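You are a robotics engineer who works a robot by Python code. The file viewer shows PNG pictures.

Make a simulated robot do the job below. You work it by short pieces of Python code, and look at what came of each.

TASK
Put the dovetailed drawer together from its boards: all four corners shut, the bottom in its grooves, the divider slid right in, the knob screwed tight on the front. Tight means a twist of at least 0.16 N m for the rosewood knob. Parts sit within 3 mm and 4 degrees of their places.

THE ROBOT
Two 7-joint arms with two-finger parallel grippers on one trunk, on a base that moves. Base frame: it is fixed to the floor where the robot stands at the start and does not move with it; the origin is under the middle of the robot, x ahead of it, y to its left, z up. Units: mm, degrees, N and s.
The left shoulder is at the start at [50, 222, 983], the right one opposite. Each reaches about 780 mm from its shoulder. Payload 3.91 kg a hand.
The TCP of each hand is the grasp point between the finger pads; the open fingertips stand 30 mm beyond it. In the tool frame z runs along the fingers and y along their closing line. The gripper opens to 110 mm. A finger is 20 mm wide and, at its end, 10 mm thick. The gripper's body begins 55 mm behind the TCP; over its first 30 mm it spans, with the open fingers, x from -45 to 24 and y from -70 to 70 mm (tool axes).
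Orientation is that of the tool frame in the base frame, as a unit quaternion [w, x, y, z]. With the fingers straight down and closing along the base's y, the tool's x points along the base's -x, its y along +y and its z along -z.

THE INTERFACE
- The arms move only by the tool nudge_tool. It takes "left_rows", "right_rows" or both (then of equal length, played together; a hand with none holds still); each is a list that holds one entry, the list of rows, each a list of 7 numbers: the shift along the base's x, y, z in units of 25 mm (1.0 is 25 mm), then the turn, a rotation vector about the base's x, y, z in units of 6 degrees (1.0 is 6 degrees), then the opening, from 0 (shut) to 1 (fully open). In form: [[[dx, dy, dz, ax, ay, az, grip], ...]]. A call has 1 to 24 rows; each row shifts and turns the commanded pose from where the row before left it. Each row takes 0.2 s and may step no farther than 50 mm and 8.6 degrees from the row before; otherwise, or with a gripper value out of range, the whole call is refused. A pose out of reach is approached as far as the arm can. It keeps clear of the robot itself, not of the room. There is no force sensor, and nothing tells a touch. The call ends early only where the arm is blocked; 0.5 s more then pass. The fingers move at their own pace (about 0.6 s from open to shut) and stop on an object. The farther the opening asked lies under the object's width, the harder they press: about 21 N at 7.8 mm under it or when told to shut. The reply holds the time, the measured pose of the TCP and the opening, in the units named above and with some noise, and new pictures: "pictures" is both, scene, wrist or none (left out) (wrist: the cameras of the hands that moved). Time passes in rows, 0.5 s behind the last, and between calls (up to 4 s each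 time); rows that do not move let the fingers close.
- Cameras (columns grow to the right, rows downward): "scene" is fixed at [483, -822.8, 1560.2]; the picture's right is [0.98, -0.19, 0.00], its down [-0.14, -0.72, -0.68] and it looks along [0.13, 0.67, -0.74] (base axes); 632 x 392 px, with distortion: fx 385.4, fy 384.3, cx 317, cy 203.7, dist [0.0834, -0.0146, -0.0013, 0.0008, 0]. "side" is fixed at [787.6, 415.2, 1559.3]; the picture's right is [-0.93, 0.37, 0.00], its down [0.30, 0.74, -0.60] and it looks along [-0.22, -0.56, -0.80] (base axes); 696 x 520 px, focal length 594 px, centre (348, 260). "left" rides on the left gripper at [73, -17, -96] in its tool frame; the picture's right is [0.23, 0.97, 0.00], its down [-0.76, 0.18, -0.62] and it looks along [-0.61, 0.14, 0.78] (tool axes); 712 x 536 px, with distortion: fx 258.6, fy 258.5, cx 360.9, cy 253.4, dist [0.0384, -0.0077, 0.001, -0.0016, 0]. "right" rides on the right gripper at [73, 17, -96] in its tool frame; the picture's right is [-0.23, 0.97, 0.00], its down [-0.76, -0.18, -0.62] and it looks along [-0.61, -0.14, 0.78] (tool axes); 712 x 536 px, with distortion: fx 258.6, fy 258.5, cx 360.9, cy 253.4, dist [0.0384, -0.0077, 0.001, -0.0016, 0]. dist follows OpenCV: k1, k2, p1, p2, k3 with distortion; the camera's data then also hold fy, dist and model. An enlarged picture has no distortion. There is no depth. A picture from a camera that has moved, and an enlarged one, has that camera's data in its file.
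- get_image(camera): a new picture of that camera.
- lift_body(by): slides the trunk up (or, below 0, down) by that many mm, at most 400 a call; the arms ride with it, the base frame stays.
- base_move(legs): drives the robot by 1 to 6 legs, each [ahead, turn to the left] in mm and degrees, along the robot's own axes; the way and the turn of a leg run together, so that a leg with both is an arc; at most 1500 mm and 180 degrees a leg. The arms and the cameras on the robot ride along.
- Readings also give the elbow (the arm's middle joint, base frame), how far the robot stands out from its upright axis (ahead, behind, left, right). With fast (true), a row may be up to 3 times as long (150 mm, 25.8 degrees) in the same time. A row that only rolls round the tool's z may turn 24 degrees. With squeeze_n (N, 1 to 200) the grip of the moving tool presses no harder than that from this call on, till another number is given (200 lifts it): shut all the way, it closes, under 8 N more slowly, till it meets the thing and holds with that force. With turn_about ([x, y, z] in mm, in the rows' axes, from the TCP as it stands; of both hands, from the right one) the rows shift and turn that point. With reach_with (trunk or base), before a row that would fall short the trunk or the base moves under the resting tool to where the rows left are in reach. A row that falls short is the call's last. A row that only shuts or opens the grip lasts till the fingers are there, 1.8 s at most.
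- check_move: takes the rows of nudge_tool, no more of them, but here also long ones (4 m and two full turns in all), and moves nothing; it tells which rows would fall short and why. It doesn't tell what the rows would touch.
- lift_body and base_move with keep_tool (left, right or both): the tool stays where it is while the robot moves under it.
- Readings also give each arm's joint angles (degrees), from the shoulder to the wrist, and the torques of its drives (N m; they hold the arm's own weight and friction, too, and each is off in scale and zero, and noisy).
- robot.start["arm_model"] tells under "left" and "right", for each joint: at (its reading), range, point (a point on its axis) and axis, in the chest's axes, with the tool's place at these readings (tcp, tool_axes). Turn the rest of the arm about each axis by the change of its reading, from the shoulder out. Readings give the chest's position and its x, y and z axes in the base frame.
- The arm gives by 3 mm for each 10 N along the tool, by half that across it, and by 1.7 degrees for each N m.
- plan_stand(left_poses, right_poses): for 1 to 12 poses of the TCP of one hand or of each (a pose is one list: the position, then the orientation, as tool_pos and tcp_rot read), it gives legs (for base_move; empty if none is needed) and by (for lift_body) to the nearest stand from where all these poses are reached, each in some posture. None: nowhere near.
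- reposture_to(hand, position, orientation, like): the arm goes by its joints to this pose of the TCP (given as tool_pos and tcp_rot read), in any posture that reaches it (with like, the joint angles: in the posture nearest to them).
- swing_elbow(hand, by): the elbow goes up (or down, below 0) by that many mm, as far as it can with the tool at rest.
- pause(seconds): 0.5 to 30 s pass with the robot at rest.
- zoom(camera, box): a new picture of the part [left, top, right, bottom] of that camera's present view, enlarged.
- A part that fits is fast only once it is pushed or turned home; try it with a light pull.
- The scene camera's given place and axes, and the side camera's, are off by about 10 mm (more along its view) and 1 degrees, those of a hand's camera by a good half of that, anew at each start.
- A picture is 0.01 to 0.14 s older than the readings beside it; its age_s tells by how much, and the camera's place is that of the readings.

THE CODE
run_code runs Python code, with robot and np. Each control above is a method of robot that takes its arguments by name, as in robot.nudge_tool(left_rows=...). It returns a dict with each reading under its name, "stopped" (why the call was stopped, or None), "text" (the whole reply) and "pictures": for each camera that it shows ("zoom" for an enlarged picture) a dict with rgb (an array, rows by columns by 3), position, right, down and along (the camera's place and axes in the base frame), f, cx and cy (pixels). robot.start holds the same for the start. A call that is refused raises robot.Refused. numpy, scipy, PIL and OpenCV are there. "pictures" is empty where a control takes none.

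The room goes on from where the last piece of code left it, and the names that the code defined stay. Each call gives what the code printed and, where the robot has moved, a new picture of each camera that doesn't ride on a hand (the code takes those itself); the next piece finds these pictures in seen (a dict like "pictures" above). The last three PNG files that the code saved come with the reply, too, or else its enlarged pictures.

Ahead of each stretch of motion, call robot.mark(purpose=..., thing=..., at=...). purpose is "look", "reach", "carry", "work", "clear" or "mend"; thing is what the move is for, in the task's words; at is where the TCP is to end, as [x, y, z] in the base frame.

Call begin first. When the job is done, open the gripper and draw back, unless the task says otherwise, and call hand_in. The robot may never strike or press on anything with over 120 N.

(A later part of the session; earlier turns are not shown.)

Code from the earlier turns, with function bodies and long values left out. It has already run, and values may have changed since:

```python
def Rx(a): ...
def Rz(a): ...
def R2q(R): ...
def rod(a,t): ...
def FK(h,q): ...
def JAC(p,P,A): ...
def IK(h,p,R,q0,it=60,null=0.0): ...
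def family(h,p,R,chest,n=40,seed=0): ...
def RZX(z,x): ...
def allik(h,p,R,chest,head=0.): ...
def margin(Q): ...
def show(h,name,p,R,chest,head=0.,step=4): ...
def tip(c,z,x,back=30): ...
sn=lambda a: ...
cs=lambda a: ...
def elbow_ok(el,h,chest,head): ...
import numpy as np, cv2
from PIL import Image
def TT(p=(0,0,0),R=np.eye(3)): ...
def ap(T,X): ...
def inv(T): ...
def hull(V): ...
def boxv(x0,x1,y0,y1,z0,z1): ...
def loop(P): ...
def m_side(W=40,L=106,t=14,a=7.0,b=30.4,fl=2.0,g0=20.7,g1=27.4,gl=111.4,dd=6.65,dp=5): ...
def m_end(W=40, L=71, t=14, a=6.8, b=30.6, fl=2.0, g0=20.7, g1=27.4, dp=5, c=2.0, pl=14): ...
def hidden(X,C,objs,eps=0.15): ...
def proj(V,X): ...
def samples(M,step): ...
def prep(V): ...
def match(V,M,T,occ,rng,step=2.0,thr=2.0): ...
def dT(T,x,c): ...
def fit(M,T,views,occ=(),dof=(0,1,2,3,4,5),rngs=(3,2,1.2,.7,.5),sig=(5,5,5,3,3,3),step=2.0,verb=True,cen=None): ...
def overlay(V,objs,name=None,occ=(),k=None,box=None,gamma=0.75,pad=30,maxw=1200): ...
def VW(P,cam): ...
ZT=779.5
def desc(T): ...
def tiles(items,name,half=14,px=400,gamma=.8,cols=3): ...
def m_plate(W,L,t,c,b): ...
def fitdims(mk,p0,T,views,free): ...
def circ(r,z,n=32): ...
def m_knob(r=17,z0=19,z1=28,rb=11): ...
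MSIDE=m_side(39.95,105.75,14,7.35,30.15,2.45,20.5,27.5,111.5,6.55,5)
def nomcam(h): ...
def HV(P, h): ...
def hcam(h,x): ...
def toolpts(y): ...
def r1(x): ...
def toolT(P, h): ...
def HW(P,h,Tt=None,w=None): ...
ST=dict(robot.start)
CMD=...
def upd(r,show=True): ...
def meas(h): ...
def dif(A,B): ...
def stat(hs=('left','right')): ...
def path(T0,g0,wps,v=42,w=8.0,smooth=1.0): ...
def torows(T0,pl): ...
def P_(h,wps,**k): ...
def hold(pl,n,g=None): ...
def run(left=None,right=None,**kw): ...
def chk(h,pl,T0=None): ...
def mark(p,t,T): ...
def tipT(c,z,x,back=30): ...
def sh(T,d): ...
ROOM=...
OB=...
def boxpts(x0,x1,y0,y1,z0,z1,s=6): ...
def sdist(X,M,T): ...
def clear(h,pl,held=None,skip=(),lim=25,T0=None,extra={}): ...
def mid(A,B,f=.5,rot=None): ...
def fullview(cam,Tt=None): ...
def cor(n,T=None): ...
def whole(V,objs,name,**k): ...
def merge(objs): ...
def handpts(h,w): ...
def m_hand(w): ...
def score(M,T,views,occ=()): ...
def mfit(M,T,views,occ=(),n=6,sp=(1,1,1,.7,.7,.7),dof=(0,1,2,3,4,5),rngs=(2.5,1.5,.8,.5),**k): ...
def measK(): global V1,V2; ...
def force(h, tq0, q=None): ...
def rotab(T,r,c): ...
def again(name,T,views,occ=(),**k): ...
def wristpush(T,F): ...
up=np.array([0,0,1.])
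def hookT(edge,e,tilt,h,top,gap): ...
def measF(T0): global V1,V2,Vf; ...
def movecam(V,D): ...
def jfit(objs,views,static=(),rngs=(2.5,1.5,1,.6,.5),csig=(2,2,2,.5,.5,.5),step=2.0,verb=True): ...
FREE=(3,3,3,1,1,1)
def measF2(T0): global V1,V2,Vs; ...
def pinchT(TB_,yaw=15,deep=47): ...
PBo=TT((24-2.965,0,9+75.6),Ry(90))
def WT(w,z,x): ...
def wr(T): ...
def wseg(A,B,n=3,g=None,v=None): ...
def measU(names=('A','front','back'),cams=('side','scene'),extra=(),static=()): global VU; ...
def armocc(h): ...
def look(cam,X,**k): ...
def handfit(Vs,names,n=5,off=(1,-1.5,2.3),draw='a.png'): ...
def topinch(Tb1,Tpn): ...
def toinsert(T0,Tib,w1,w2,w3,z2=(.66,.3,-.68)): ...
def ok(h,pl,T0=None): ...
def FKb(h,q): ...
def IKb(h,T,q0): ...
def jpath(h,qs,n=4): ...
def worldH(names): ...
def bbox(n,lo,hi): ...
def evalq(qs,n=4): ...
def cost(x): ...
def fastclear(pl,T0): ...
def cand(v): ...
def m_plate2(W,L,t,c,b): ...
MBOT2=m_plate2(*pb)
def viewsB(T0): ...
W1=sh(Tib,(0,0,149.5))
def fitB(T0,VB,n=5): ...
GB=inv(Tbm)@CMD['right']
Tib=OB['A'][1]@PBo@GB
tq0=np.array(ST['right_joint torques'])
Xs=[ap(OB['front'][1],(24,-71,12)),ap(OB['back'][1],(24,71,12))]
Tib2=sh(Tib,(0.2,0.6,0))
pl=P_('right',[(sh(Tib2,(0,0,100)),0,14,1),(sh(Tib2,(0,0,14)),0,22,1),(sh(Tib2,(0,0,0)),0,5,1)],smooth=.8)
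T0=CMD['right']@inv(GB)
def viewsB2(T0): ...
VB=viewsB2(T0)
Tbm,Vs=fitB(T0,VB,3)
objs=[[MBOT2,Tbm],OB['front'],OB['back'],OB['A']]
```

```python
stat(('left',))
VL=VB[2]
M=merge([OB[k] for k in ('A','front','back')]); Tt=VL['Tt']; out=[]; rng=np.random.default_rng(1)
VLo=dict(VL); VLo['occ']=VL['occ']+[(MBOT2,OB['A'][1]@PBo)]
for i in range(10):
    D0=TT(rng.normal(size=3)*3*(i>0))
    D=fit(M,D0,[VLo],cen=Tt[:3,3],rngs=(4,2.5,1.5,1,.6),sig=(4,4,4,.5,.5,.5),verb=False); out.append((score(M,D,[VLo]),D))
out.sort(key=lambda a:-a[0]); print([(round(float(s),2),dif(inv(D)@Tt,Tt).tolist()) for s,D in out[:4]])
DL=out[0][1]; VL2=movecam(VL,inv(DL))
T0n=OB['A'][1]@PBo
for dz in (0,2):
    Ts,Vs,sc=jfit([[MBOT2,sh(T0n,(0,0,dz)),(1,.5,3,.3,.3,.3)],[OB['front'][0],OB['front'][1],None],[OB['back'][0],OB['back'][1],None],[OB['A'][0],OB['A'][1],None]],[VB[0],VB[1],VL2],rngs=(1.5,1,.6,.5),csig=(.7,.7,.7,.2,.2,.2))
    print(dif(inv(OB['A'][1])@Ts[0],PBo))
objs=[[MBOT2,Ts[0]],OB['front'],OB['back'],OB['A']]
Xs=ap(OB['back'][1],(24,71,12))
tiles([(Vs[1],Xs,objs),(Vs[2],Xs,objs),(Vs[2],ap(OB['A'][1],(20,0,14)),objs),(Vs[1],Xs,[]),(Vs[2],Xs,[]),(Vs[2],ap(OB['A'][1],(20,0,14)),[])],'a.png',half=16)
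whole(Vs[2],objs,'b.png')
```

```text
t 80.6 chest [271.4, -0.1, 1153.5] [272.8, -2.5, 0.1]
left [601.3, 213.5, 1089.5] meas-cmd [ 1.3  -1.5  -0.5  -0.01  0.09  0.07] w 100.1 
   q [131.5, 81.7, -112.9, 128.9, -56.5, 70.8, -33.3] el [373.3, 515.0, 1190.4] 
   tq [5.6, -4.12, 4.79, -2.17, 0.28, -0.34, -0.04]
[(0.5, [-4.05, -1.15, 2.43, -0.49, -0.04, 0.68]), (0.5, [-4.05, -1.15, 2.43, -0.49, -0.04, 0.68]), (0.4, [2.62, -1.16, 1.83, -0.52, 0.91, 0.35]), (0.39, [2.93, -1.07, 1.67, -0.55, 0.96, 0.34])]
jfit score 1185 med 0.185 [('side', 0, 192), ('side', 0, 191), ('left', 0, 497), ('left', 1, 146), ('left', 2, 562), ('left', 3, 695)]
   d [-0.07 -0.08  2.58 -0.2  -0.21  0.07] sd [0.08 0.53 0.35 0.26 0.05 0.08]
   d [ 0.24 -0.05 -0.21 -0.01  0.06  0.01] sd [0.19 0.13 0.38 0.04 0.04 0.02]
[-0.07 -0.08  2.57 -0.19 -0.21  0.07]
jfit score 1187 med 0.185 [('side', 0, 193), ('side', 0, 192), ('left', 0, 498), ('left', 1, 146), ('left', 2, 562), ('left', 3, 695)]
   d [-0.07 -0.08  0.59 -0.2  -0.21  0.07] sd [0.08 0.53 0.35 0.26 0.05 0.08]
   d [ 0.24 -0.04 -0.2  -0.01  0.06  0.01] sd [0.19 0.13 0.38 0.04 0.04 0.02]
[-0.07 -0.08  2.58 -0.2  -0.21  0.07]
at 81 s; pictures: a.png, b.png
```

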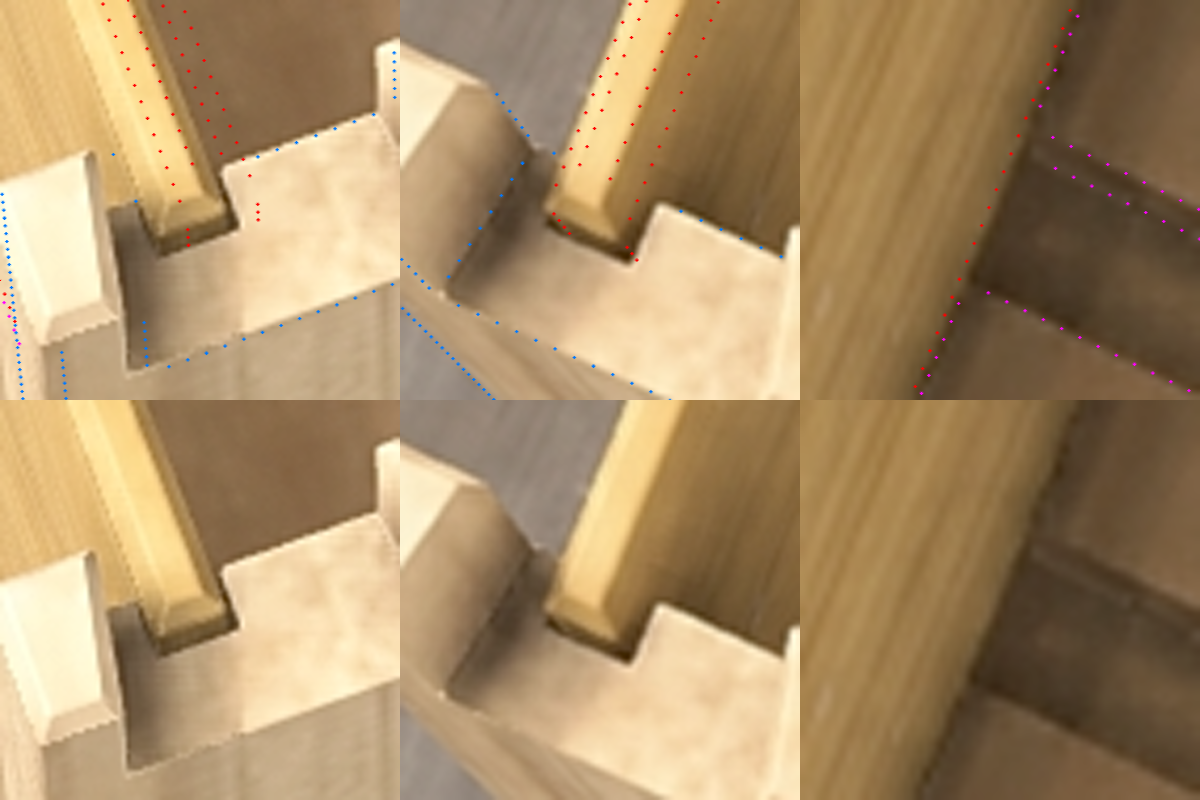

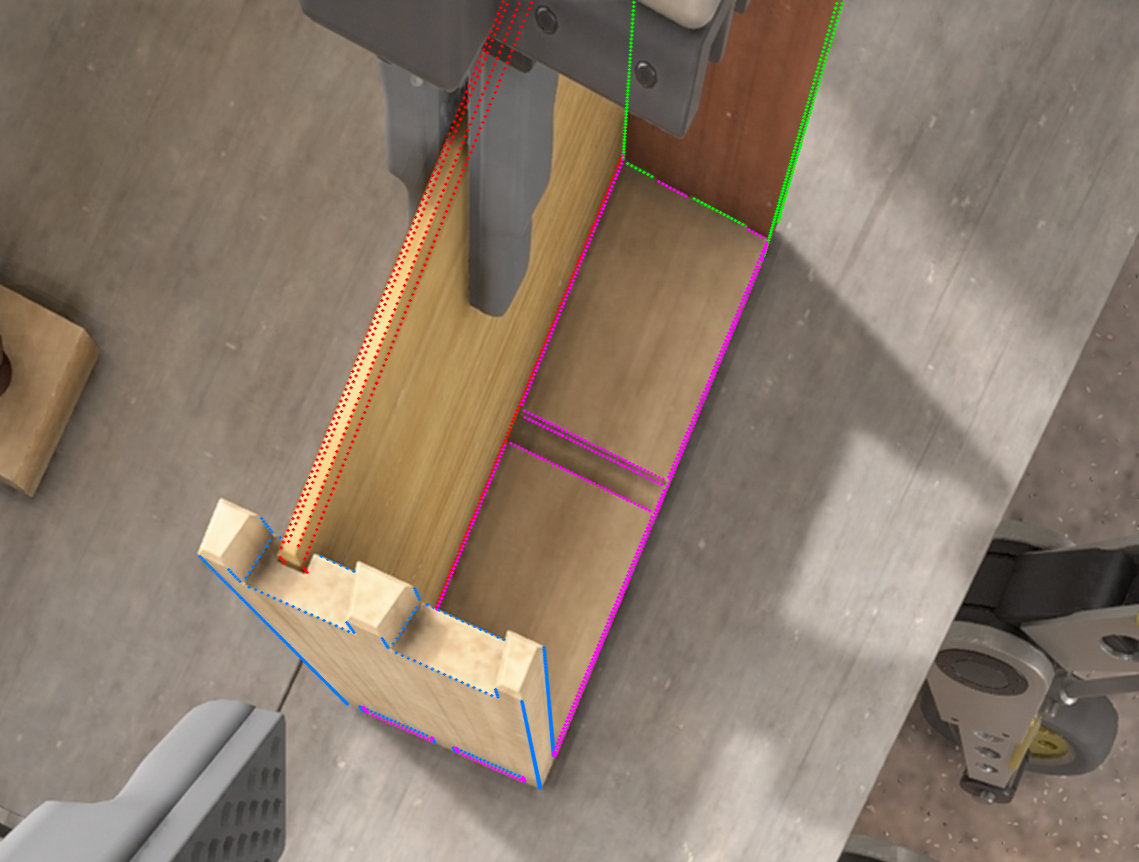

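```python
Vb=[look(c,cor('B')+0,) for c in ('side','scene')]
Tb_=mfit(MSIDE,OB['B'][1],Vb,dof=(0,1,5))
print(desc(Tb_),dif(Tb_,OB['B'][1]))
OB['B'][1]=Tb_
print({k:(desc(v[1]).tolist(),[np.round([s['V'].min(0),s['V'].max(0)],0).tolist() if isinstance(s,dict) and 'V' in s else type(s) for s in v[0]['S']][:3]) for k,v in ROOM.items()})
X=np.vstack([cor('B'),[(945,-500,780),(955,-220,780),(800,-470,780)]])
Vw=[look(c,X) for c in ('side','scene')]
wl=dict(E=[((939+(y+402)*.059,y,ZT),(939+(y+40+402)*.059,y+40,ZT)) for y in range(-520,-200,40)],S=[])
for V,n in zip(Vw,'ab'):
    im=np.ascontiguousarray((255*(V['rgb']/255.)**.7).astype(np.uint8))
    for y in range(-540,-180,10):
        u=proj(V,np.array([939+(y+402)*.059,y,ZT])); cv2.circle(im,(int(u[0]),int(u[1])),1,(255,0,0),-1)
    for p in cor('B'):
        u=proj(V,p); cv2.circle(im,(int(u[0]),int(u[1])),1,(0,0,255),-1)
    Image.fromarray(im).save(n+'.png'); print(im.shape)
```

```text
mfit [0.71, 0.71, 0.71, 0.71, 0.71, 0.71] d [ 0.03 -0.02  0.   -0.   -0.    0.02] 2nd [-0. -0.  0.  0.  0.  0.]
[ 868.77 -362.59  779.38   -0.06   -0.08   -2.96] [ 0.03 -0.02  0.   -0.   -0.    0.02]
{'table': ([476.03, -627.42, 0.0, 0.0, 0.0, -3.4], [<class 'numpy.ndarray'>]), 'wall': ([476.03, -627.42, 0.0, 0.0, 0.0, -3.4], [<class 'numpy.ndarray'>]), 'sill': ([476.03, -627.42, 0.0, 0.0, 0.0, -3.4], [<class 'numpy.ndarray'>]), 'bench2': ([476.03, -627.42, 0.0, 0.0, 0.0, -3.4], [<class 'numpy.ndarray'>, <class 'numpy.ndarray'>, <class 'numpy.ndarray'>]), 'stick1': ([523.6, -449.6, 779.5, 0.0, 0.0, -3.4], [<class 'numpy.ndarray'>]), 'stick2': ([516.9, -559.4, 779.5, 0.0, 0.0, -3.4], [<class 'numpy.ndarray'>]), 'block': ([877.5, 107.5, 779.5, 0.0, 0.0, -3.3], [<class 'numpy.ndarray'>])}
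(520, 696, 3)
(389, 632, 3)
at 81 s; pictures: a.png, b.png
```

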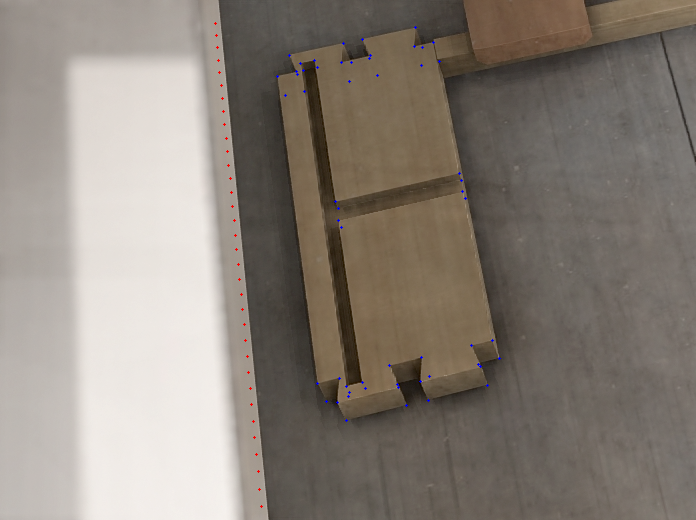

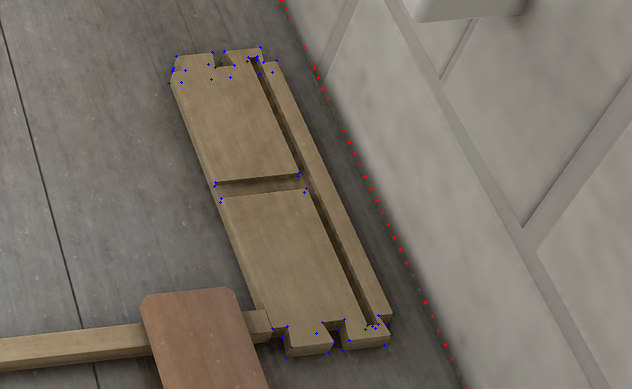

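```python
X=np.array([(790,-500,780),(860,-430,795),(790,-430,795),(860,-500,780)])
Vw=[look(c,X) for c in ('side','scene')]
print(ROOM['stick1'][0]['S'][0].round(1), ROOM['stick1'][0].keys())
Ts1=ROOM['stick1'][1]
ims=[]
for V in Vw:
    im=np.ascontiguousarray((255*(V['rgb']/255.)**.7).astype(np.uint8)); ims.append(cv2.resize(im,(int(im.shape[1]*520/im.shape[0]),520)))
Image.fromarray(np.hstack(ims)).save('a.png')
```

```text
[[  -1.   -0.   -0.    0.]
 [   0.   -1.    0.   -0.]
 [  -0.   -0.   -1.    0.]
 [  -0.   -0.    1.  -14.]
 [   0.    1.   -0.  -15.]
 [   1.   -0.   -0. -301.]] dict_keys(['S'])
at 81 s; pictures: a.png
```

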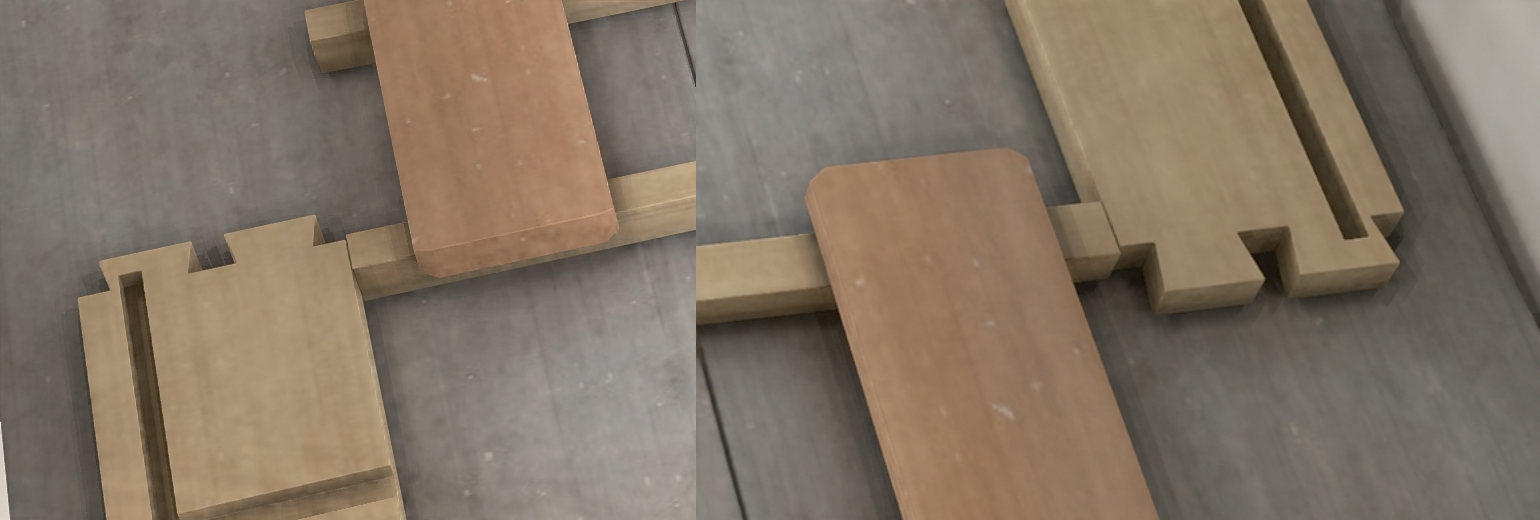

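```python
TB0=OB['B'][1].copy()
def simpush(d,rho,fy,L):
    T=TB0.copy(); c=np.array([40,d,0.]); s=0; out=[]
    while s<L:
        f=np.array([-1,fy]); om=(c[0]*f[1]-c[1]*f[0])/rho**2; v=f+om*np.array([-c[1],c[0]]); k=1/np.linalg.norm(v)
        T=T@TT((f[0]*k,f[1]*k,0),Rz(np.degrees(om*k))); s+=1; out.append(T)
    return out
for rho in (66,85,105):
    o=simpush(72,rho,.2,95)
    print(rho,'end',desc(o[-1])[[0,1,5]],'contact',[ap(o[i],(40,72,0))[:2].round(0).tolist() for i in (0,30,60,94)],'grip',ap(o[-1],(0,30,0)).round(0),'wall',round(min(sdist(cor('B',T),*ROOM['wall']) for T in o),1),'stick',[round(sdist(ap(o[i],samples(MSIDE,3)[0]),*ROOM['stick1']),1) for i in (0,10,20,40,60,94)])
print([ (j['range']) for j in robot.start['arm_model']['right']['joints']] if 'joints' in robot.start['arm_model']['right'] else robot.start['arm_model']['right'])
```

```text
66 end [ 831.02 -366.22   36.98] contact [[912.0, -292.0], [883.0, -283.0], [853.0, -280.0], [820.0, -285.0]] grip [ 813. -342.  779.] wall 7.7 stick [np.float64(-0.4), np.float64(1.9), np.float64(4.2), np.float64(7.7), np.float64(9.9), np.float64(12.0)]
85 end [ 818.67 -363.78   28.62] contact [[912.0, -292.0], [883.0, -283.0], [853.0, -280.0], [819.0, -281.0]] grip [ 804. -337.  779.] wall 30.0 stick [np.float64(-0.7), np.float64(-0.1), np.float64(-0.1), np.float64(-0.1), np.float64(-0.1), np.float64(-0.1)]
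105 end [ 808.7  -360.44   21.74] contact [[911.0, -292.0], [883.0, -284.0], [853.0, -279.0], [819.0, -279.0]] grip [ 798. -333.  779.] wall 32.0 stick [np.float64(-0.9), np.float64(-0.6), np.float64(-0.1), np.float64(-0.1), np.float64(-0.1), np.float64(-0.1)]
{'at': [131.28, 43.96, -87.44, 97.4, -53.83, 115.16, -117.53], 'range': [[-66.0, 170.0], [-23.0, 147.0], [-147.0, 147.0], [2.0, 144.0], [-164.0, 164.0], [-115.0, 115.0], [-172.0, 172.0]], 'point': [[50.0, -157.8, 0.0], [50.0, -222.2, 0.0], [98.3, -284.2, 42.4], [220.8, -414.5, 151.1], [271.3, -352.4, 201.1], [353.2, -195.3, 284.5], [353.2, -195.2, 229.5]], 'axis': [[0.0, -1.0, 0.0], [0.6597, 0.0, -0.7515], [0.5409, -0.6942, 0.4748], [-0.6824, -0.0322, 0.7303], [0.4179, 0.8025, 0.4259], [-0.8869, 0.4619, -0.0001], [0.0005, 0.0006, -1.0]], 'slides': [False, False, False, False, False, False, False], 'tcp': [353.3, -195.1, 94.5], 'tool_axes': [[-1.0, -0.0003, -0.0005], [-0.0003, 1.0, 0.0006], [0.0005, 0.0006, -1.0]], 'P': array([[  50. , -157.8,    0. ],
       [  50. , -222.2,    0. ],
       [  98.3, -284.2,   42.4],
       [ 220.8, -414.5,  151.1],
       [ 271.3, -352.4,  201.1],
       [ 353.2, -195.3,  284.5],
       [ 353.2, -195.2,  229.5]]), 'A': array([[ 0.  , -1.  ,  0.  ],
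       [ 0.66,  0.  , -0.75],
       [ 0.54, -0.69,  0.47],
       [-0.68, -0.03,  0.73],
       [ 0.42,  0.8 ,  0.43],
       [-0.89,  0.46, -0.  ],
       [ 0.  ,  0.  , -1.  ]]), 'rg': array([[ -66.,  170.],
       [ -23.,  147.],
       [-147.,  147.],
       [   2.,  144.],
       [-164.,  164.],
       [-115.,  115.],
       [-172.,  172.]]), 'R0': array([[-1., -0.,  0.],
       [-0.,  1.,  0.],
       [-0.,  0., -1.]])}
at 81 s; pictures: none, as the robot has not moved
```

```python
def hook1(TBx,d,t=35,h=6,gap=4):
    e=TBx[:3,0].copy(); e[2]=0; e/=np.linalg.norm(e); f=np.cross(up,e)
    z=e*sn(t)-up*cs(t); n=e*cs(t)+up*sn(t)
    low=np.r_[ap(TBx,(40,d,0))[:2],ZT+h]+e*((14-h)*np.tan(np.radians(t))+gap)
    return tipT(low+10*n,z,-f)
sim=simpush(68,85,.3,86)
Hk=hook1(TB0,68); Hs=[hook1(sim[i],68,gap=0) for i in (25,55,85)]
TB1=sim[-1]; print(desc(TB1))
def gripB(TBx,d,lean=0,cam=-1,h=1.5):
    f=TBx[:3,1]; n=TBx[:3,2]; z=-n*cs(lean)+f*sn(lean)
    return tipT(ap(TBx,(0,d,h+8*abs(sn(lean)))),z,cam*f)
ch=np.array(ST['chest position'])
show('right','hook',Hk[:3,3],Hk[:3,:3],ch); show('right','hookend',Hs[-1][:3,3],Hs[-1][:3,:3],ch)
for cam in (-1,1):
    Gp=gripB(TB1,30,0,cam); show('right','grip%d'%cam,Gp[:3,3],Gp[:3,:3],ch)
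    THo=TT((680,-100,1110),Rx(90)); Hh=THo@inv(TB1)@Gp; show('right','ho%d'%cam,Hh[:3,3],Hh[:3,:3],ch)
PB=TT((0,0,169.8),Rx(180)); 
GL=TT((0,0,2),RZX((0,0,1),(0,1,0)))
for nm,T in (('lho',THo@GL),('lplace',OB['A'][1]@PB@GL)): print(desc(T)); show('left',nm,T[:3,3],T[:3,:3],ch)
```

```text
[ 822.31 -358.12  779.31   -0.07   -0.06   25.7 ]
hook wrist [ 804. -291.  971.]
    + [  39   18  -15   63 -162   64   98] [ 517 -307  945] m 2
    + [  69   39  -90   63 -123   43  133] [ 551 -392 1066] m 39
    + [ 95 -10 147  63 101  23  16] [ 617 -183 1163] m 0
    - [ 38   5   6  63   4 -67 -95] [ 520 -252  933] m 28
    - [ 64  38 -79  63  52 -46 -51] [ 544 -391 1048] m 61
    - [  95  -10  147   63  -79  -23 -164] [ 617 -183 1163] m 0
hookend wrist [ 728. -328.  971.]
    + [  24    6   13   85 -158   83   52] [ 459 -259  891] m 6
    + [  66   55  -90   85 -109   34  101] [ 491 -456 1078] m 55
    + [100 -11 145  85 118  48 -32] [ 614 -176 1189] m 2
    - [  24    6   13   85   22  -83 -128] [ 459 -259  891] m 29
    - [ 35  46 -42  85  57 -54 -92] [ 457 -429  987] m 59
    - [100 -11 145  85 -62 -48 148] [ 614 -176 1189] m 2
grip-1 wrist [ 809. -331. 1001.]
    + [  41   17   -5   62 -163  103   61] [ 525 -308  953] m 1
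    + [ 78  42 -99  62 -90  70  85] [ 549 -408 1100] m 45
    + [ 98  -5 145  62  49  49  27] [ 618 -206 1178] m 2
    - [  42    9    9   62    1 -105 -128] [ 532 -271  948] m 10
    - [ 78  42 -99  62  90 -70 -95] [ 549 -408 1100] m 45
    - [  98   -5  145   62 -131  -49 -153] [ 618 -206 1178] m 2
ho-1 wrist [ 680. -321. 1140.]
    + [ 33  10  12 109 -77  98 144] [ 499 -277  920] m 17
    + [ 32  32  -4 109 -60  77 136] [ 471 -379  949] m 35
    + [ 131   58 -145  109   32   56   61] [ 458 -469 1250] m 2
    - [ 33  10  12 109 103 -98 -36] [ 499 -277  920] m 17
    - [ 32  29  -2 109 117 -79 -42] [ 475 -365  941] m 35
    - [ 131   58 -145  109 -148  -56 -119] [ 458 -469 1250] m 2
grip1 wrist [ 809. -331. 1001.]
    + [  41   17   -5   62 -163  103 -119] [ 525 -308  953] m 1
    + [ 78  42 -99  62 -90  70 -95] [ 549 -408 1100] m 45
    + [  98   -5  145   62   49   49 -153] [ 618 -206 1178] m 2
    - [  42    9    9   62    1 -105   52] [ 532 -271  948] m 10
    - [ 78  42 -99  62  90 -70  85] [ 549 -408 1100] m 45
    - [  98   -5  145   62 -131  -49   27] [ 618 -206 1178] m 2
ho1 wrist [ 680. -321. 1140.]
    + [ 33  10  12 109 -77  98 -36] [ 499 -277  920] m 17
    + [ 32  29  -2 109 -63  79 -42] [ 475 -365  941] m 35
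    + [ 131   58 -145  109   32   56 -119] [ 458 -469 1250] m 2
    - [ 33  10  12 109 103 -98 144] [ 499 -277  920] m 17
    - [ 32  32  -4 109 120 -77 136] [ 471 -379  949] m 35
    - [ 131   58 -145  109 -148  -56   61] [ 458 -469 1250] m 2
[ 680.   -102.   1110.     69.28  -69.28   69.28]
lho wrist [ 680.   88. 1110.]
    + [  30  -11  -18  106 -105   76  -41] [484 162 911] m 12
    + [ 46  16 -44 106 -83  44 -38] [540 293 963] m 38
    + [ 127    8 -146  106   91   55 -157] [ 568  255 1318] m 1
    - [ 30 -11 -18 106  75 -76 139] [484 162 911] m 12
    - [ 62  27 -65 106 121 -26 131] [ 567  343 1035] m 38
    - [ 127    8 -146  106  -89  -55   23] [ 568  255 1318] m 1
[ 680.63   44.59  947.3  -126.77  127.78    0.  ]
lplace wrist [ 681.   45. 1137.]
    + [  63   17  -60  102 -114  114  -18] [ 583  294 1029] m 1
    + [ 101   22 -106  102  -82   77  -13] [ 601  315 1201] m 38
    + [ 133   -2 -146  102  -36   41  -37] [ 551  201 1342] m 1
    - [  63   17  -60  102   66 -114  162] [ 583  294 1029] m 1
    - [ 123   10 -133  102  122  -53  158] [ 578  258 1302] m 14
    - [ 133   -2 -146  102  144  -41  143] [ 551  201 1342] m 1
at 81 s; pictures: none, as the robot has not moved
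```

```python
Tc=CMD['right'].copy()
Tup=sh(Tc,(0,-6,62))
Hov=sh(Hk,(0,0,26))
Tm=sh(mid(Tup,Hov,.45),(-30,0,0)); Tm[2,3]=1000
Tm2=sh(Hov,(-38,0,22))
plA=path(Tc,30,[(sh(Tc,(0,0,25)),30,20),(Tup,30,35),(sh(Tup,(10,-70,22)),20),(Tm,8),(Tm2,0),(Hov,0,20)])
print(len(plA),ok('right',plA)); OB['bottom'][1]=OB['A'][1]@PBo
clear('right',plA,lim=30)
plB=path(Hov,0,[(Hk,0,12)]+[(T,0,22) for T in Hs])
clear('right',plB,T0=Hov,lim=15,skip=('B',))
for lean in (0,-15):
  for d in (30,):
    Gp=gripB(TB1,d,lean,-1); G0=sh(Gp,(0,0,45))
    plC=path(Hs[-1],0,[(sh(Hs[-1],(3,2,25)),0),(G0,105),(Gp,105,20)])
    for xh,yh,zh in ((680,-100,1110),(720,-60,1110),(640,-60,1110)):
        THo=TT((xh,yh,zh),Rx(90)); Hh=THo@inv(TB1)@Gp
        Tl=sh(Gp,(-15,8,45)); Tl2=mid(Tl,Hh,.4); Tl2[:3,3]=(735,-290,1010)
        plD=path(Gp,0,[(Tl,0),(Tl2,0),(Hh,0)])
        print(lean,d,xh,yh,ok('right',plA[::2]+plB[::2]+plC[::2]+plD[::2]+plD[-1:]))
    clear('right',plC,T0=Hs[-1],lim=25,skip=('B',))
    clear('right',plD,T0=Gp,held=('B',inv(Gp)@TB1,80),lim=30)
```

```text
17 ok
clear right 17 [(('fing', 'wall'), (7.1, 16)), (('fing', 'bottom'), (10.6, 2)), (('body', 'wall'), (17.2, 16)), (('fing', 'B'), (18.1, 16)), (('body', 'sill'), (20.5, 13)), (('wrist', 'sill'), (20.8, 16)), (('fing', 'front'), (22.7, 5)), (('body', 'bottom'), (26.2, 0))]
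clear right 8 [(('fing', 'table'), (6.0, 3)), (('fing', 'wall'), (7.1, 0))]
0 30 680 -100 ok
0 30 720 -60 ok
0 30 640 -60 ok
clear right 9 [(('fing', 'table'), (1.2, 8)), (('wrist', 'sill'), (15.6, 8))]
clear right 15 [(('held', 'stick1'), (-2.4, 0)), (('held', 'div'), (4.8, 1)), (('held', 'table'), (5.4, 0)), (('fing', 'table'), (7.0, 0)), (('wrist', 'sill'), (17.5, 0)), (('body', 'sill'), (29.2, 2))]
-15 30 680 -100 ok
-15 30 720 -60 ok
-15 30 640 -60 ok
clear right 10 [(('fing', 'table'), (0.7, 9))]
clear right 15 [(('held', 'stick1'), (-2.4, 0)), (('held', 'div'), (4.8, 1)), (('held', 'table'), (5.4, 0)), (('fing', 'table'), (6.4, 0))]
at 81 s; pictures: scene, side
```

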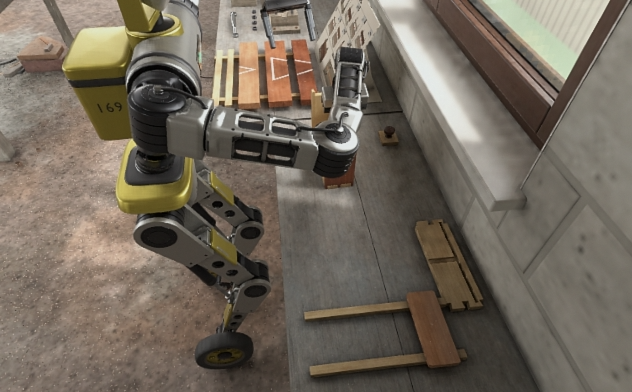

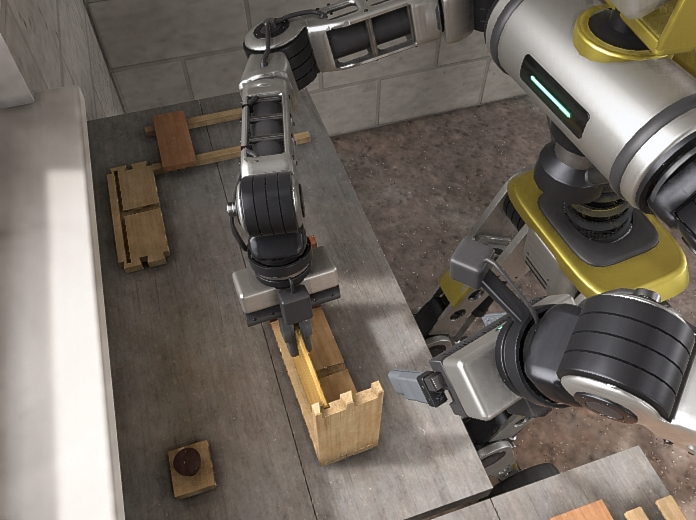

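```python
mark('work','bottom',sh(Tc,(0,0,-7)))
run(right=[(sh(Tc,(-.3,0,-3.5)),0),(sh(Tc,(-.5,0,-7)),0)]); stat(('right',)); print(force('right',tq0))
VB=viewsB2(OB['bottom'][1])
Xs=ap(OB['back'][1],(24,71,12))
tiles([(VB[1],Xs,[]),(movecam(VB[2],inv(DL)),Xs,[]),(VB[0],ap(OB['A'][1],(24,60,14)),[])],'a.png',half=16)
```

```text
t 81.2 chest [271.7, -0.1, 1154.5] [272.8, -2.5, 0.1]
right [706.3, 45.4, 923.3] meas-cmd [ 1.17  0.26  6.2  -0.41 -0.68  0.13] w 5.6 
   q [76.3, 13.5, -81.6, 89.1, 80.2, -81.3, -15.1] el [609.7, -270.9, 1088.6] 
   tq [7.99, -0.64, 1.01, 0.26, -0.13, 0.01, 0.1]
[ -2.44   4.24 -16.36  -0.3   -0.54  -0.11]
at 81 s; pictures: scene, side, a.png
```

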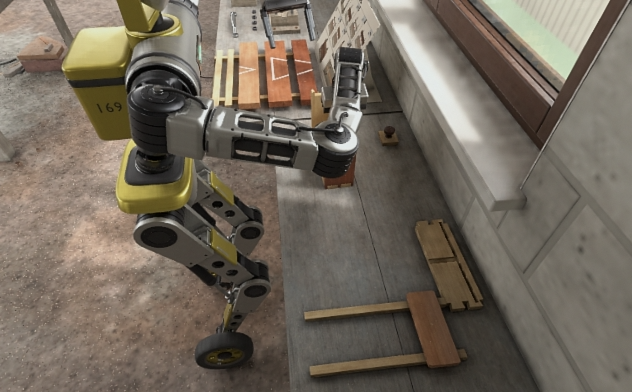

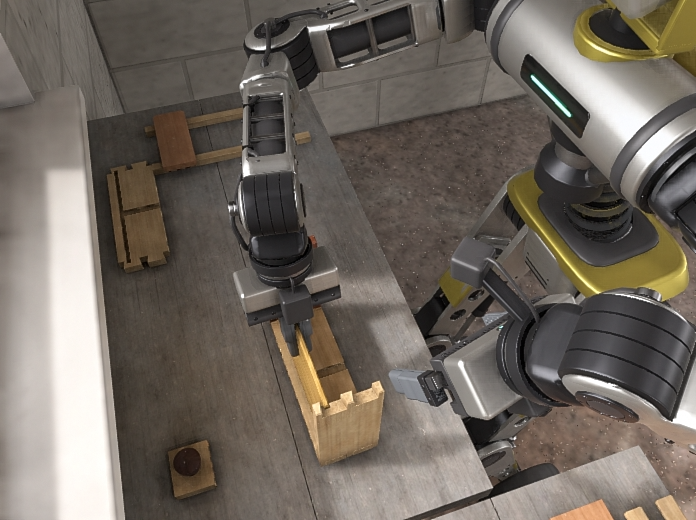

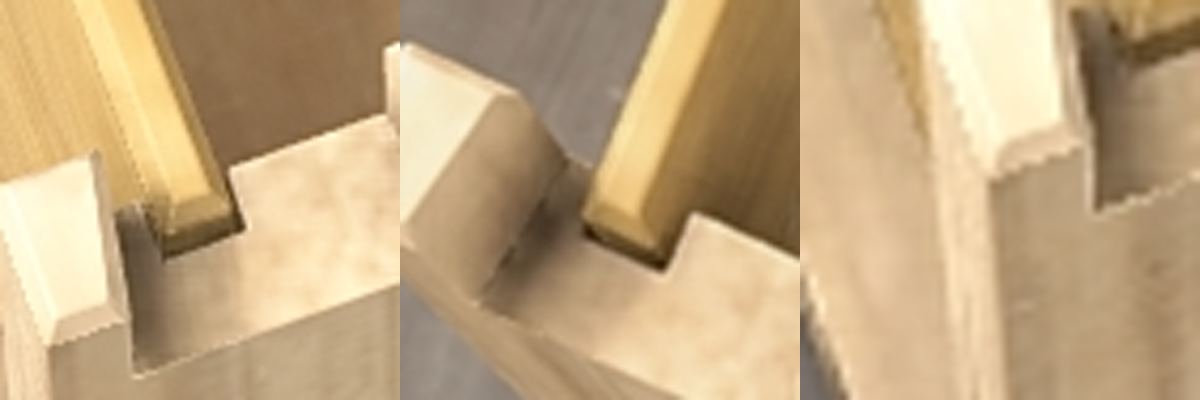

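```python
Tc=sh(Tc,(1,0,0))
Hov=sh(Hk,(-6,0,24))
plA=path(Tc,30,[(sh(Tc,(0,0,25)),30,20),(Tup,30,35),(sh(Tup,(10,-70,26)),20),(Tm,8),(Tm2,0),(Hov,0,20)])
rel=[(sh(Tc,(0,0,-1)),18),(Tc,30)]
mark('clear','bottom',Tup)
print(ok('right',rel+plA))
# split the marks at the top of the lift
run(right=rel+plA[:4])
mark('reach','side B',Hk)
run(right=plA[4:]); stat(('right',))
VR=look('right',np.vstack([cor('B'),cor('div')]))
Tw=handfit([VR],['B','div'])
measU(static=[OB['bottom']])
```

```text
ok
t 85.6 chest [272.5, -0.5, 1153.3] [272.8, -2.5, 0.1]
right [906.9, -294.5, 838.0] meas-cmd [ 0.09  2.28 -1.81 -0.34 -0.25 -0.29] w 0.0 
   q [67.6, 41.2, -83.5, 68.8, 52.7, -48.0, -46.6] el [541.9, -405.2, 1065.0] 
   tq [15.02, 2.24, 5.29, 1.65, -0.33, 0.35, 0.18]
handfit [0.82, 0.82, 0.82, 0.82, 0.82] 
 world-cmd [-1.    0.63 -0.79 -0.28 -0.18 -0.16] world-pic [-1.05 -1.21  1.64  0.25 -0.02  0.27] world-meas [-1.09 -1.64  1.02  0.07  0.06  0.14]
jfit score 1665 med 0.094 [('side', 0, 63), ('side', 1, 401), ('side', 0, 242), ('side', 2, 374), ('scene', 0, 223), ('scene', 1, 263), ('scene', 2, 52), ('scene', 0, 56), ('scene', 1, 118), ('scene', 2, 278)]
   d [ 0.62  0.12  0.    0.    0.   -0.26] sd [0.03 0.09 0.   0.   0.   0.03]
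   d [ 0.18  0.03 -0.01 -0.02  0.04 -0.58] sd [0.04 0.13 0.1  0.11 0.05 0.2 ]
   d [ 1.02  0.05 -0.04  0.01 -0.06  0.05] sd [0.05 0.1  0.11 0.08 0.05 0.15]
A [681.24  44.72 779.5    0.     0.    -0.72]
front [-0.03 -0.42  0.21 -0.05  0.08  0.01] top [ 0.08 -0.36  0.2 ]
back [-0.05  0.3   0.04  0.05 -0.08  0.46] top [-0.09  0.24  0.03]
at 86 s; pictures: scene, side, a.png
```

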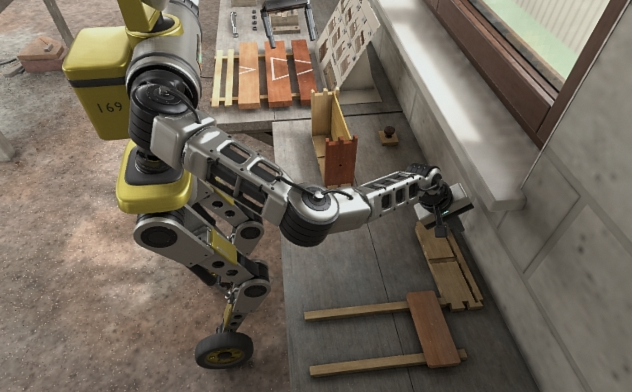

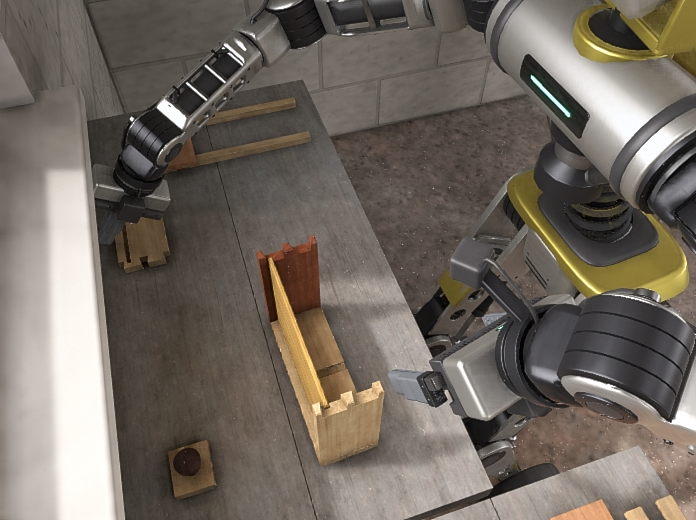

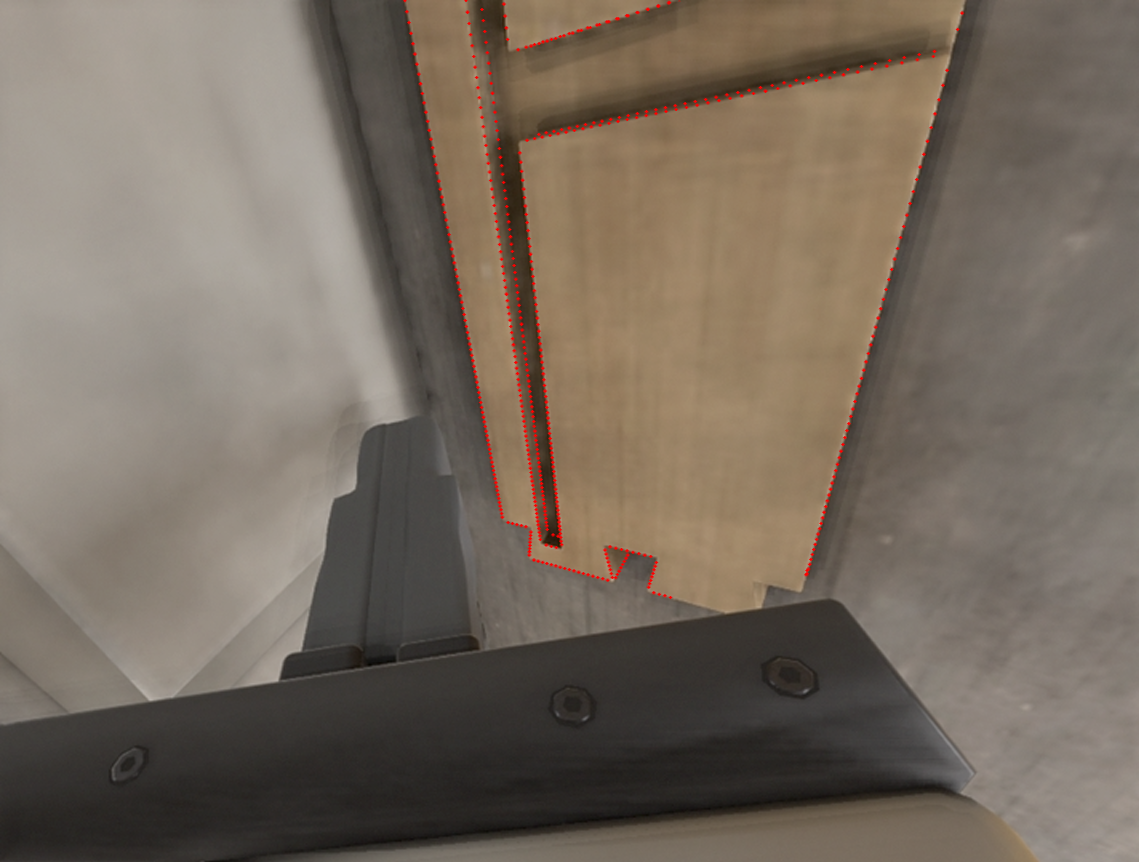

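```python
OB['bottom'][1]=OB['A'][1]@PBo
Ts,_,sc=jfit([[MBOT2,OB['bottom'][1],(1,.5,3,.3,.3,.3)]],VU,static=[OB['A'],OB['front'],OB['back']],rngs=(1.5,1,.6,.5))
print('bottom',dif(inv(OB['A'][1])@Ts[0],PBo))
objs=[[MBOT2,Ts[0]],OB['front'],OB['back']]
Xf=ap(OB['front'][1],(24,-71,12)); Xk=ap(OB['back'][1],(24,71,12))
tiles([(VU[0],Xf,objs),(VU[1],Xk,objs),(VU[2],Xf,objs),(VU[3],Xk,objs)],'b.png',half=18,cols=4,px=350)
CMD['right']=Tw.copy()
plB=P_('right',[(sh(Hk,(0,0,14)),0,14),(Hk,0,10),(sh(Hk,(-1,0,0)),0,1.5)]+[(T,0,20) for T in Hs],smooth=.7)
plB2=path(Hs[-1],0,[(sh(Hs[-1],(4,2,22)),0,20),(sh(gripB(TB1,30,-8,-1),(0,0,48)),104,30)],smooth=.8)
print(len(plB),len(plB2),ok('right',plB+plB2)); clear('right',plB,lim=15); clear('right',plB2,T0=Hs[-1],lim=25,skip=('B',),extra={'B1':[MSIDE,TB1]})
```

```text
jfit score 696 med 0.096 [('side', 0, 316), ('side', 0, 124), ('scene', 0, 105), ('scene', 0, 418)]
   d [ 0.27  3.6   0.79 -0.16 -0.08 -0.01] sd [0.07 0.69 0.13 0.11 0.05 0.03]
bottom [ 0.23  3.6   0.78 -0.15 -0.08 -0.01]
9 7 ok
clear right 9 [(('fing', 'B'), (-6.3, 7)), (('fing', 'table'), (6.0, 3)), (('fing', 'wall'), (7.2, 1))]
clear right 7 [(('fing', 'B1'), (2.7, 0)), (('fing', 'table'), (9.9, 0))]
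at 86 s; pictures: scene, side, b.png
```

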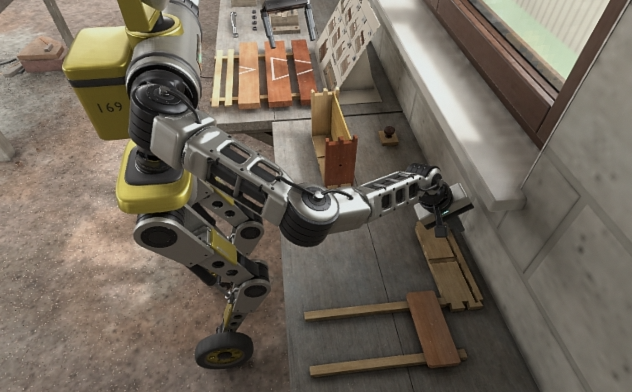

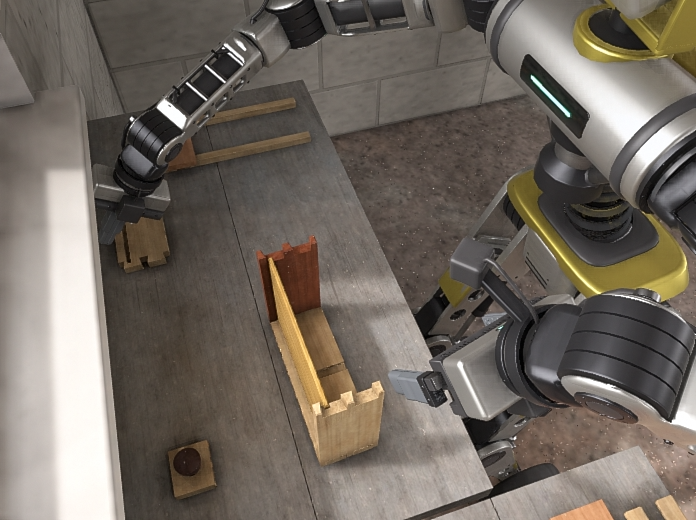

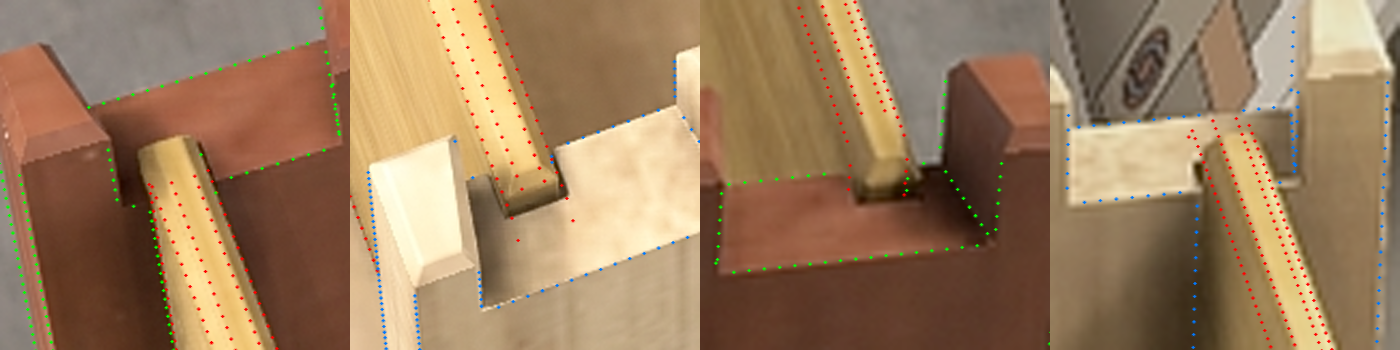

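```python
mark('work','side B',Hs[-1])
run(right=plB); stat(('right',))
Vb=[look(c,np.vstack([cor('B',TB1),cor('B',TB0)])) for c in ('side','scene')]
res=[]
for dth in (-8,-4,0,4,8,12):
    Ti=rotab(TB1,(0,0,dth),ap(TB1,(40,68,0)))
    for dy in (-6,0,6):
        T=fit(MSIDE,Ti@TT((0,dy,0)),Vb,dof=(0,1,5),rngs=(5,3,1.5,.8),sig=(10,10,10,5,5,5),verb=False); res.append((score(MSIDE,T,Vb),T))
res.sort(key=lambda a:-a[0]); print([(round(float(s),2),desc(T)[[0,1,5]].tolist()) for s,T in res[:4]])
TBn=res[0][1]
whole(Vb[0],[[MSIDE,TBn]],'a.png'); whole(Vb[1],[[MSIDE,TBn]],'b.png')
```

```text
t 87.8 chest [272.4, -0.3, 1153.1] [272.9, -2.4, 0.1]
right [828.8, -280.3, 816.1] meas-cmd [ 3.01  0.68  0.29  0.02 -0.29 -0.01] w 0.0 
   q [64.4, 55.3, -88.1, 85.2, 69.7, -35.0, -79.2] el [489.5, -456.2, 1073.0] 
   tq [10.17, 3.39, 3.77, 1.28, 0.18, -0.25, 0.05]
[(0.7, [825.96, -361.87, 24.93]), (0.69, [825.96, -361.87, 24.93]), (0.44, [820.36, -349.77, 24.92]), (0.2, [828.78, -359.86, 27.02])]
at 88 s; pictures: scene, side, a.png, b.png
```

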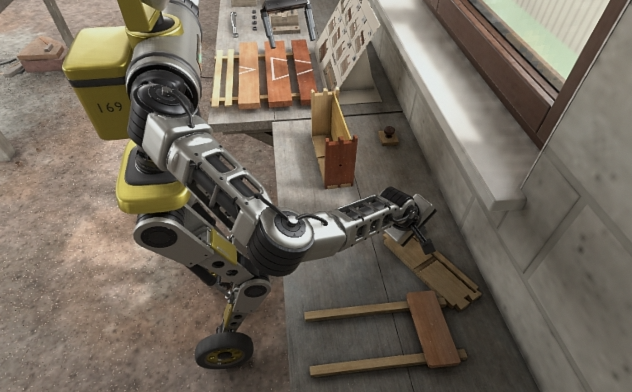

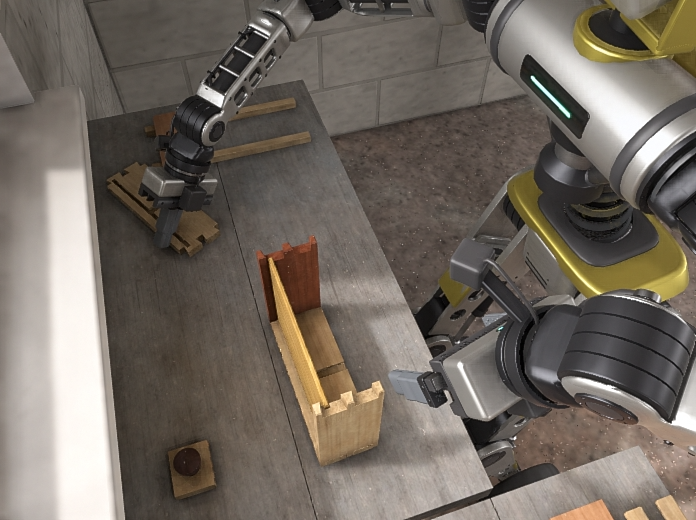

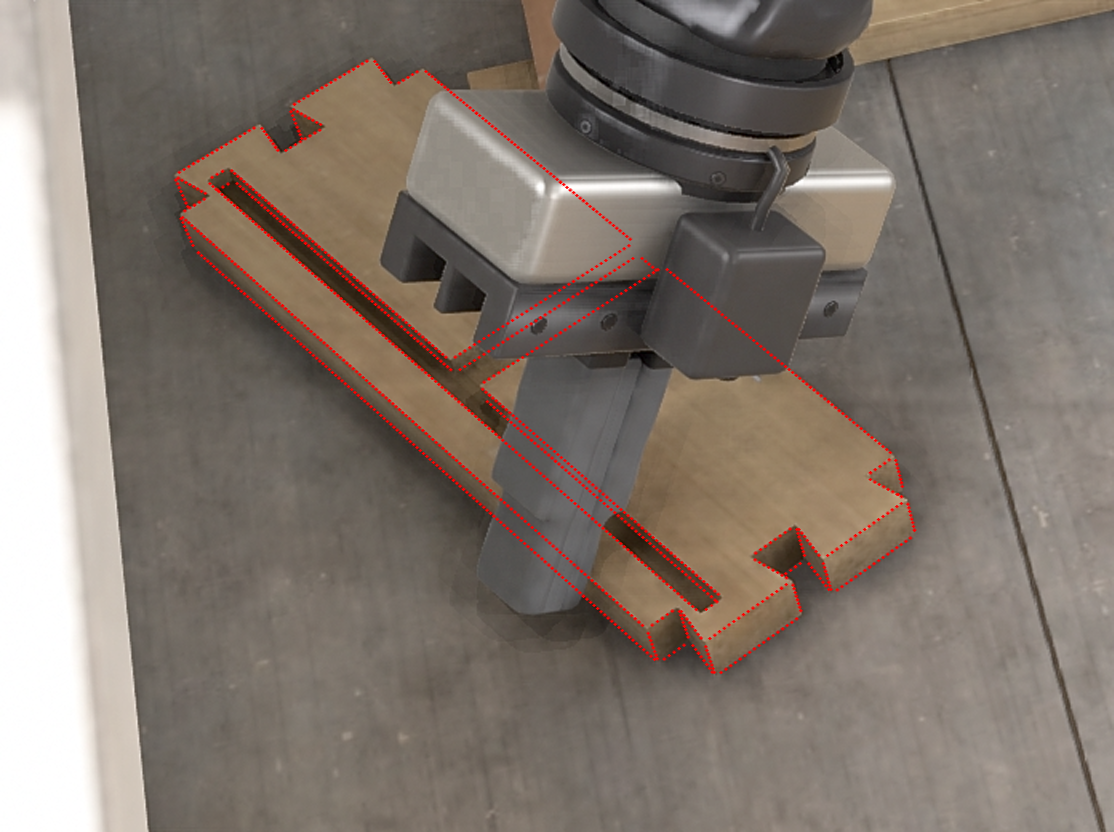

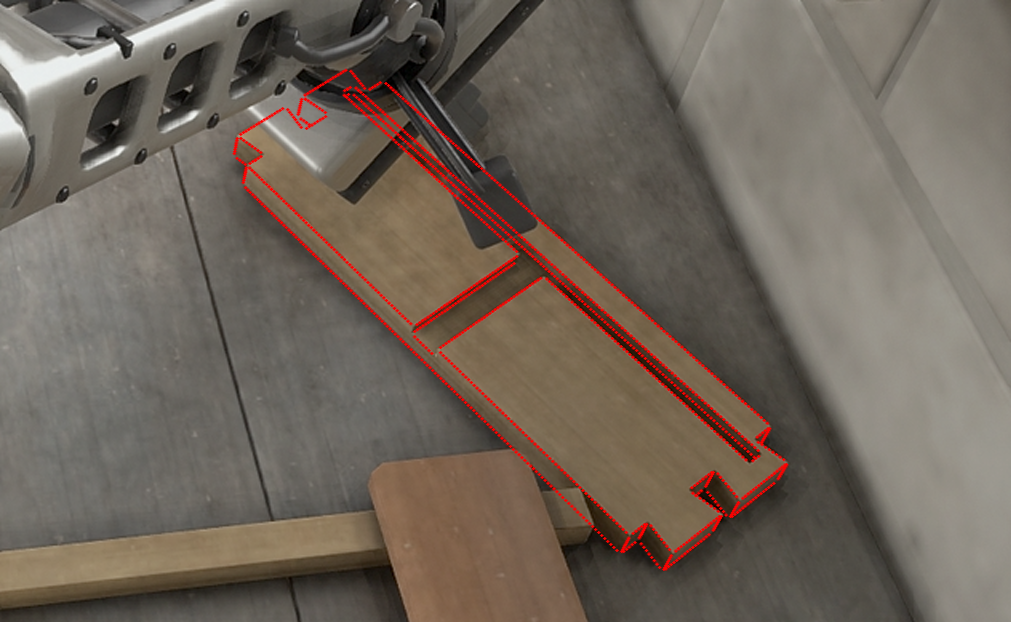

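```python
OB['B'][1]=TBn
Gp=gripB(TBn,32,-6,-1,h=1.5)
G1=sh(Gp,(0,0,20))
plC=P_('right',[(sh(Hs[-1],(5,2,24)),0,20),(sh(mid(Hs[-1],Gp,.75),(0,0,42)),85,30),(sh(Gp,(0,0,34)),104,20),(G1,104,14)],smooth=.8)
print(len(plC),ok('right',plC)); clear('right',plC,lim=25)
mark('reach','side B',Gp)
run(right=plC); stat(('right',))
VR=look('right',np.vstack([cor('B')]))
Tw=handfit([VR],['B'])
```

```text
8 ok
clear right 8 [(('fing', 'B'), (1.5, 0)), (('fing', 'table'), (10.0, 0)), (('wrist', 'sill'), (23.6, 7))]
t 89.8 chest [272.6, -0.4, 1152.5] [272.8, -2.4, 0.1]
right [812.9, -329.8, 830.4] meas-cmd [ 1.8   0.17 -1.04 -0.4  -0.02  0.1 ] w 103.8 
   q [76.8, 43.5, -94.3, 68.2, 79.2, -74.4, -87.5] el [546.0, -409.5, 1100.2] 
   tq [15.39, 1.62, 4.8, 0.58, -0.17, -0.14, 0.19]
handfit [0.82, 0.82, 0.82, 0.82, 0.82] 
 world-cmd [ 3.71  1.25  0.52 -0.16  0.06 -1.36] world-pic [ 1.66  0.59  2.48  0.33 -0.   -1.47] world-meas [ 1.92  1.08  1.56  0.24  0.08 -1.47]
at 90 s; pictures: scene, side, a.png
```

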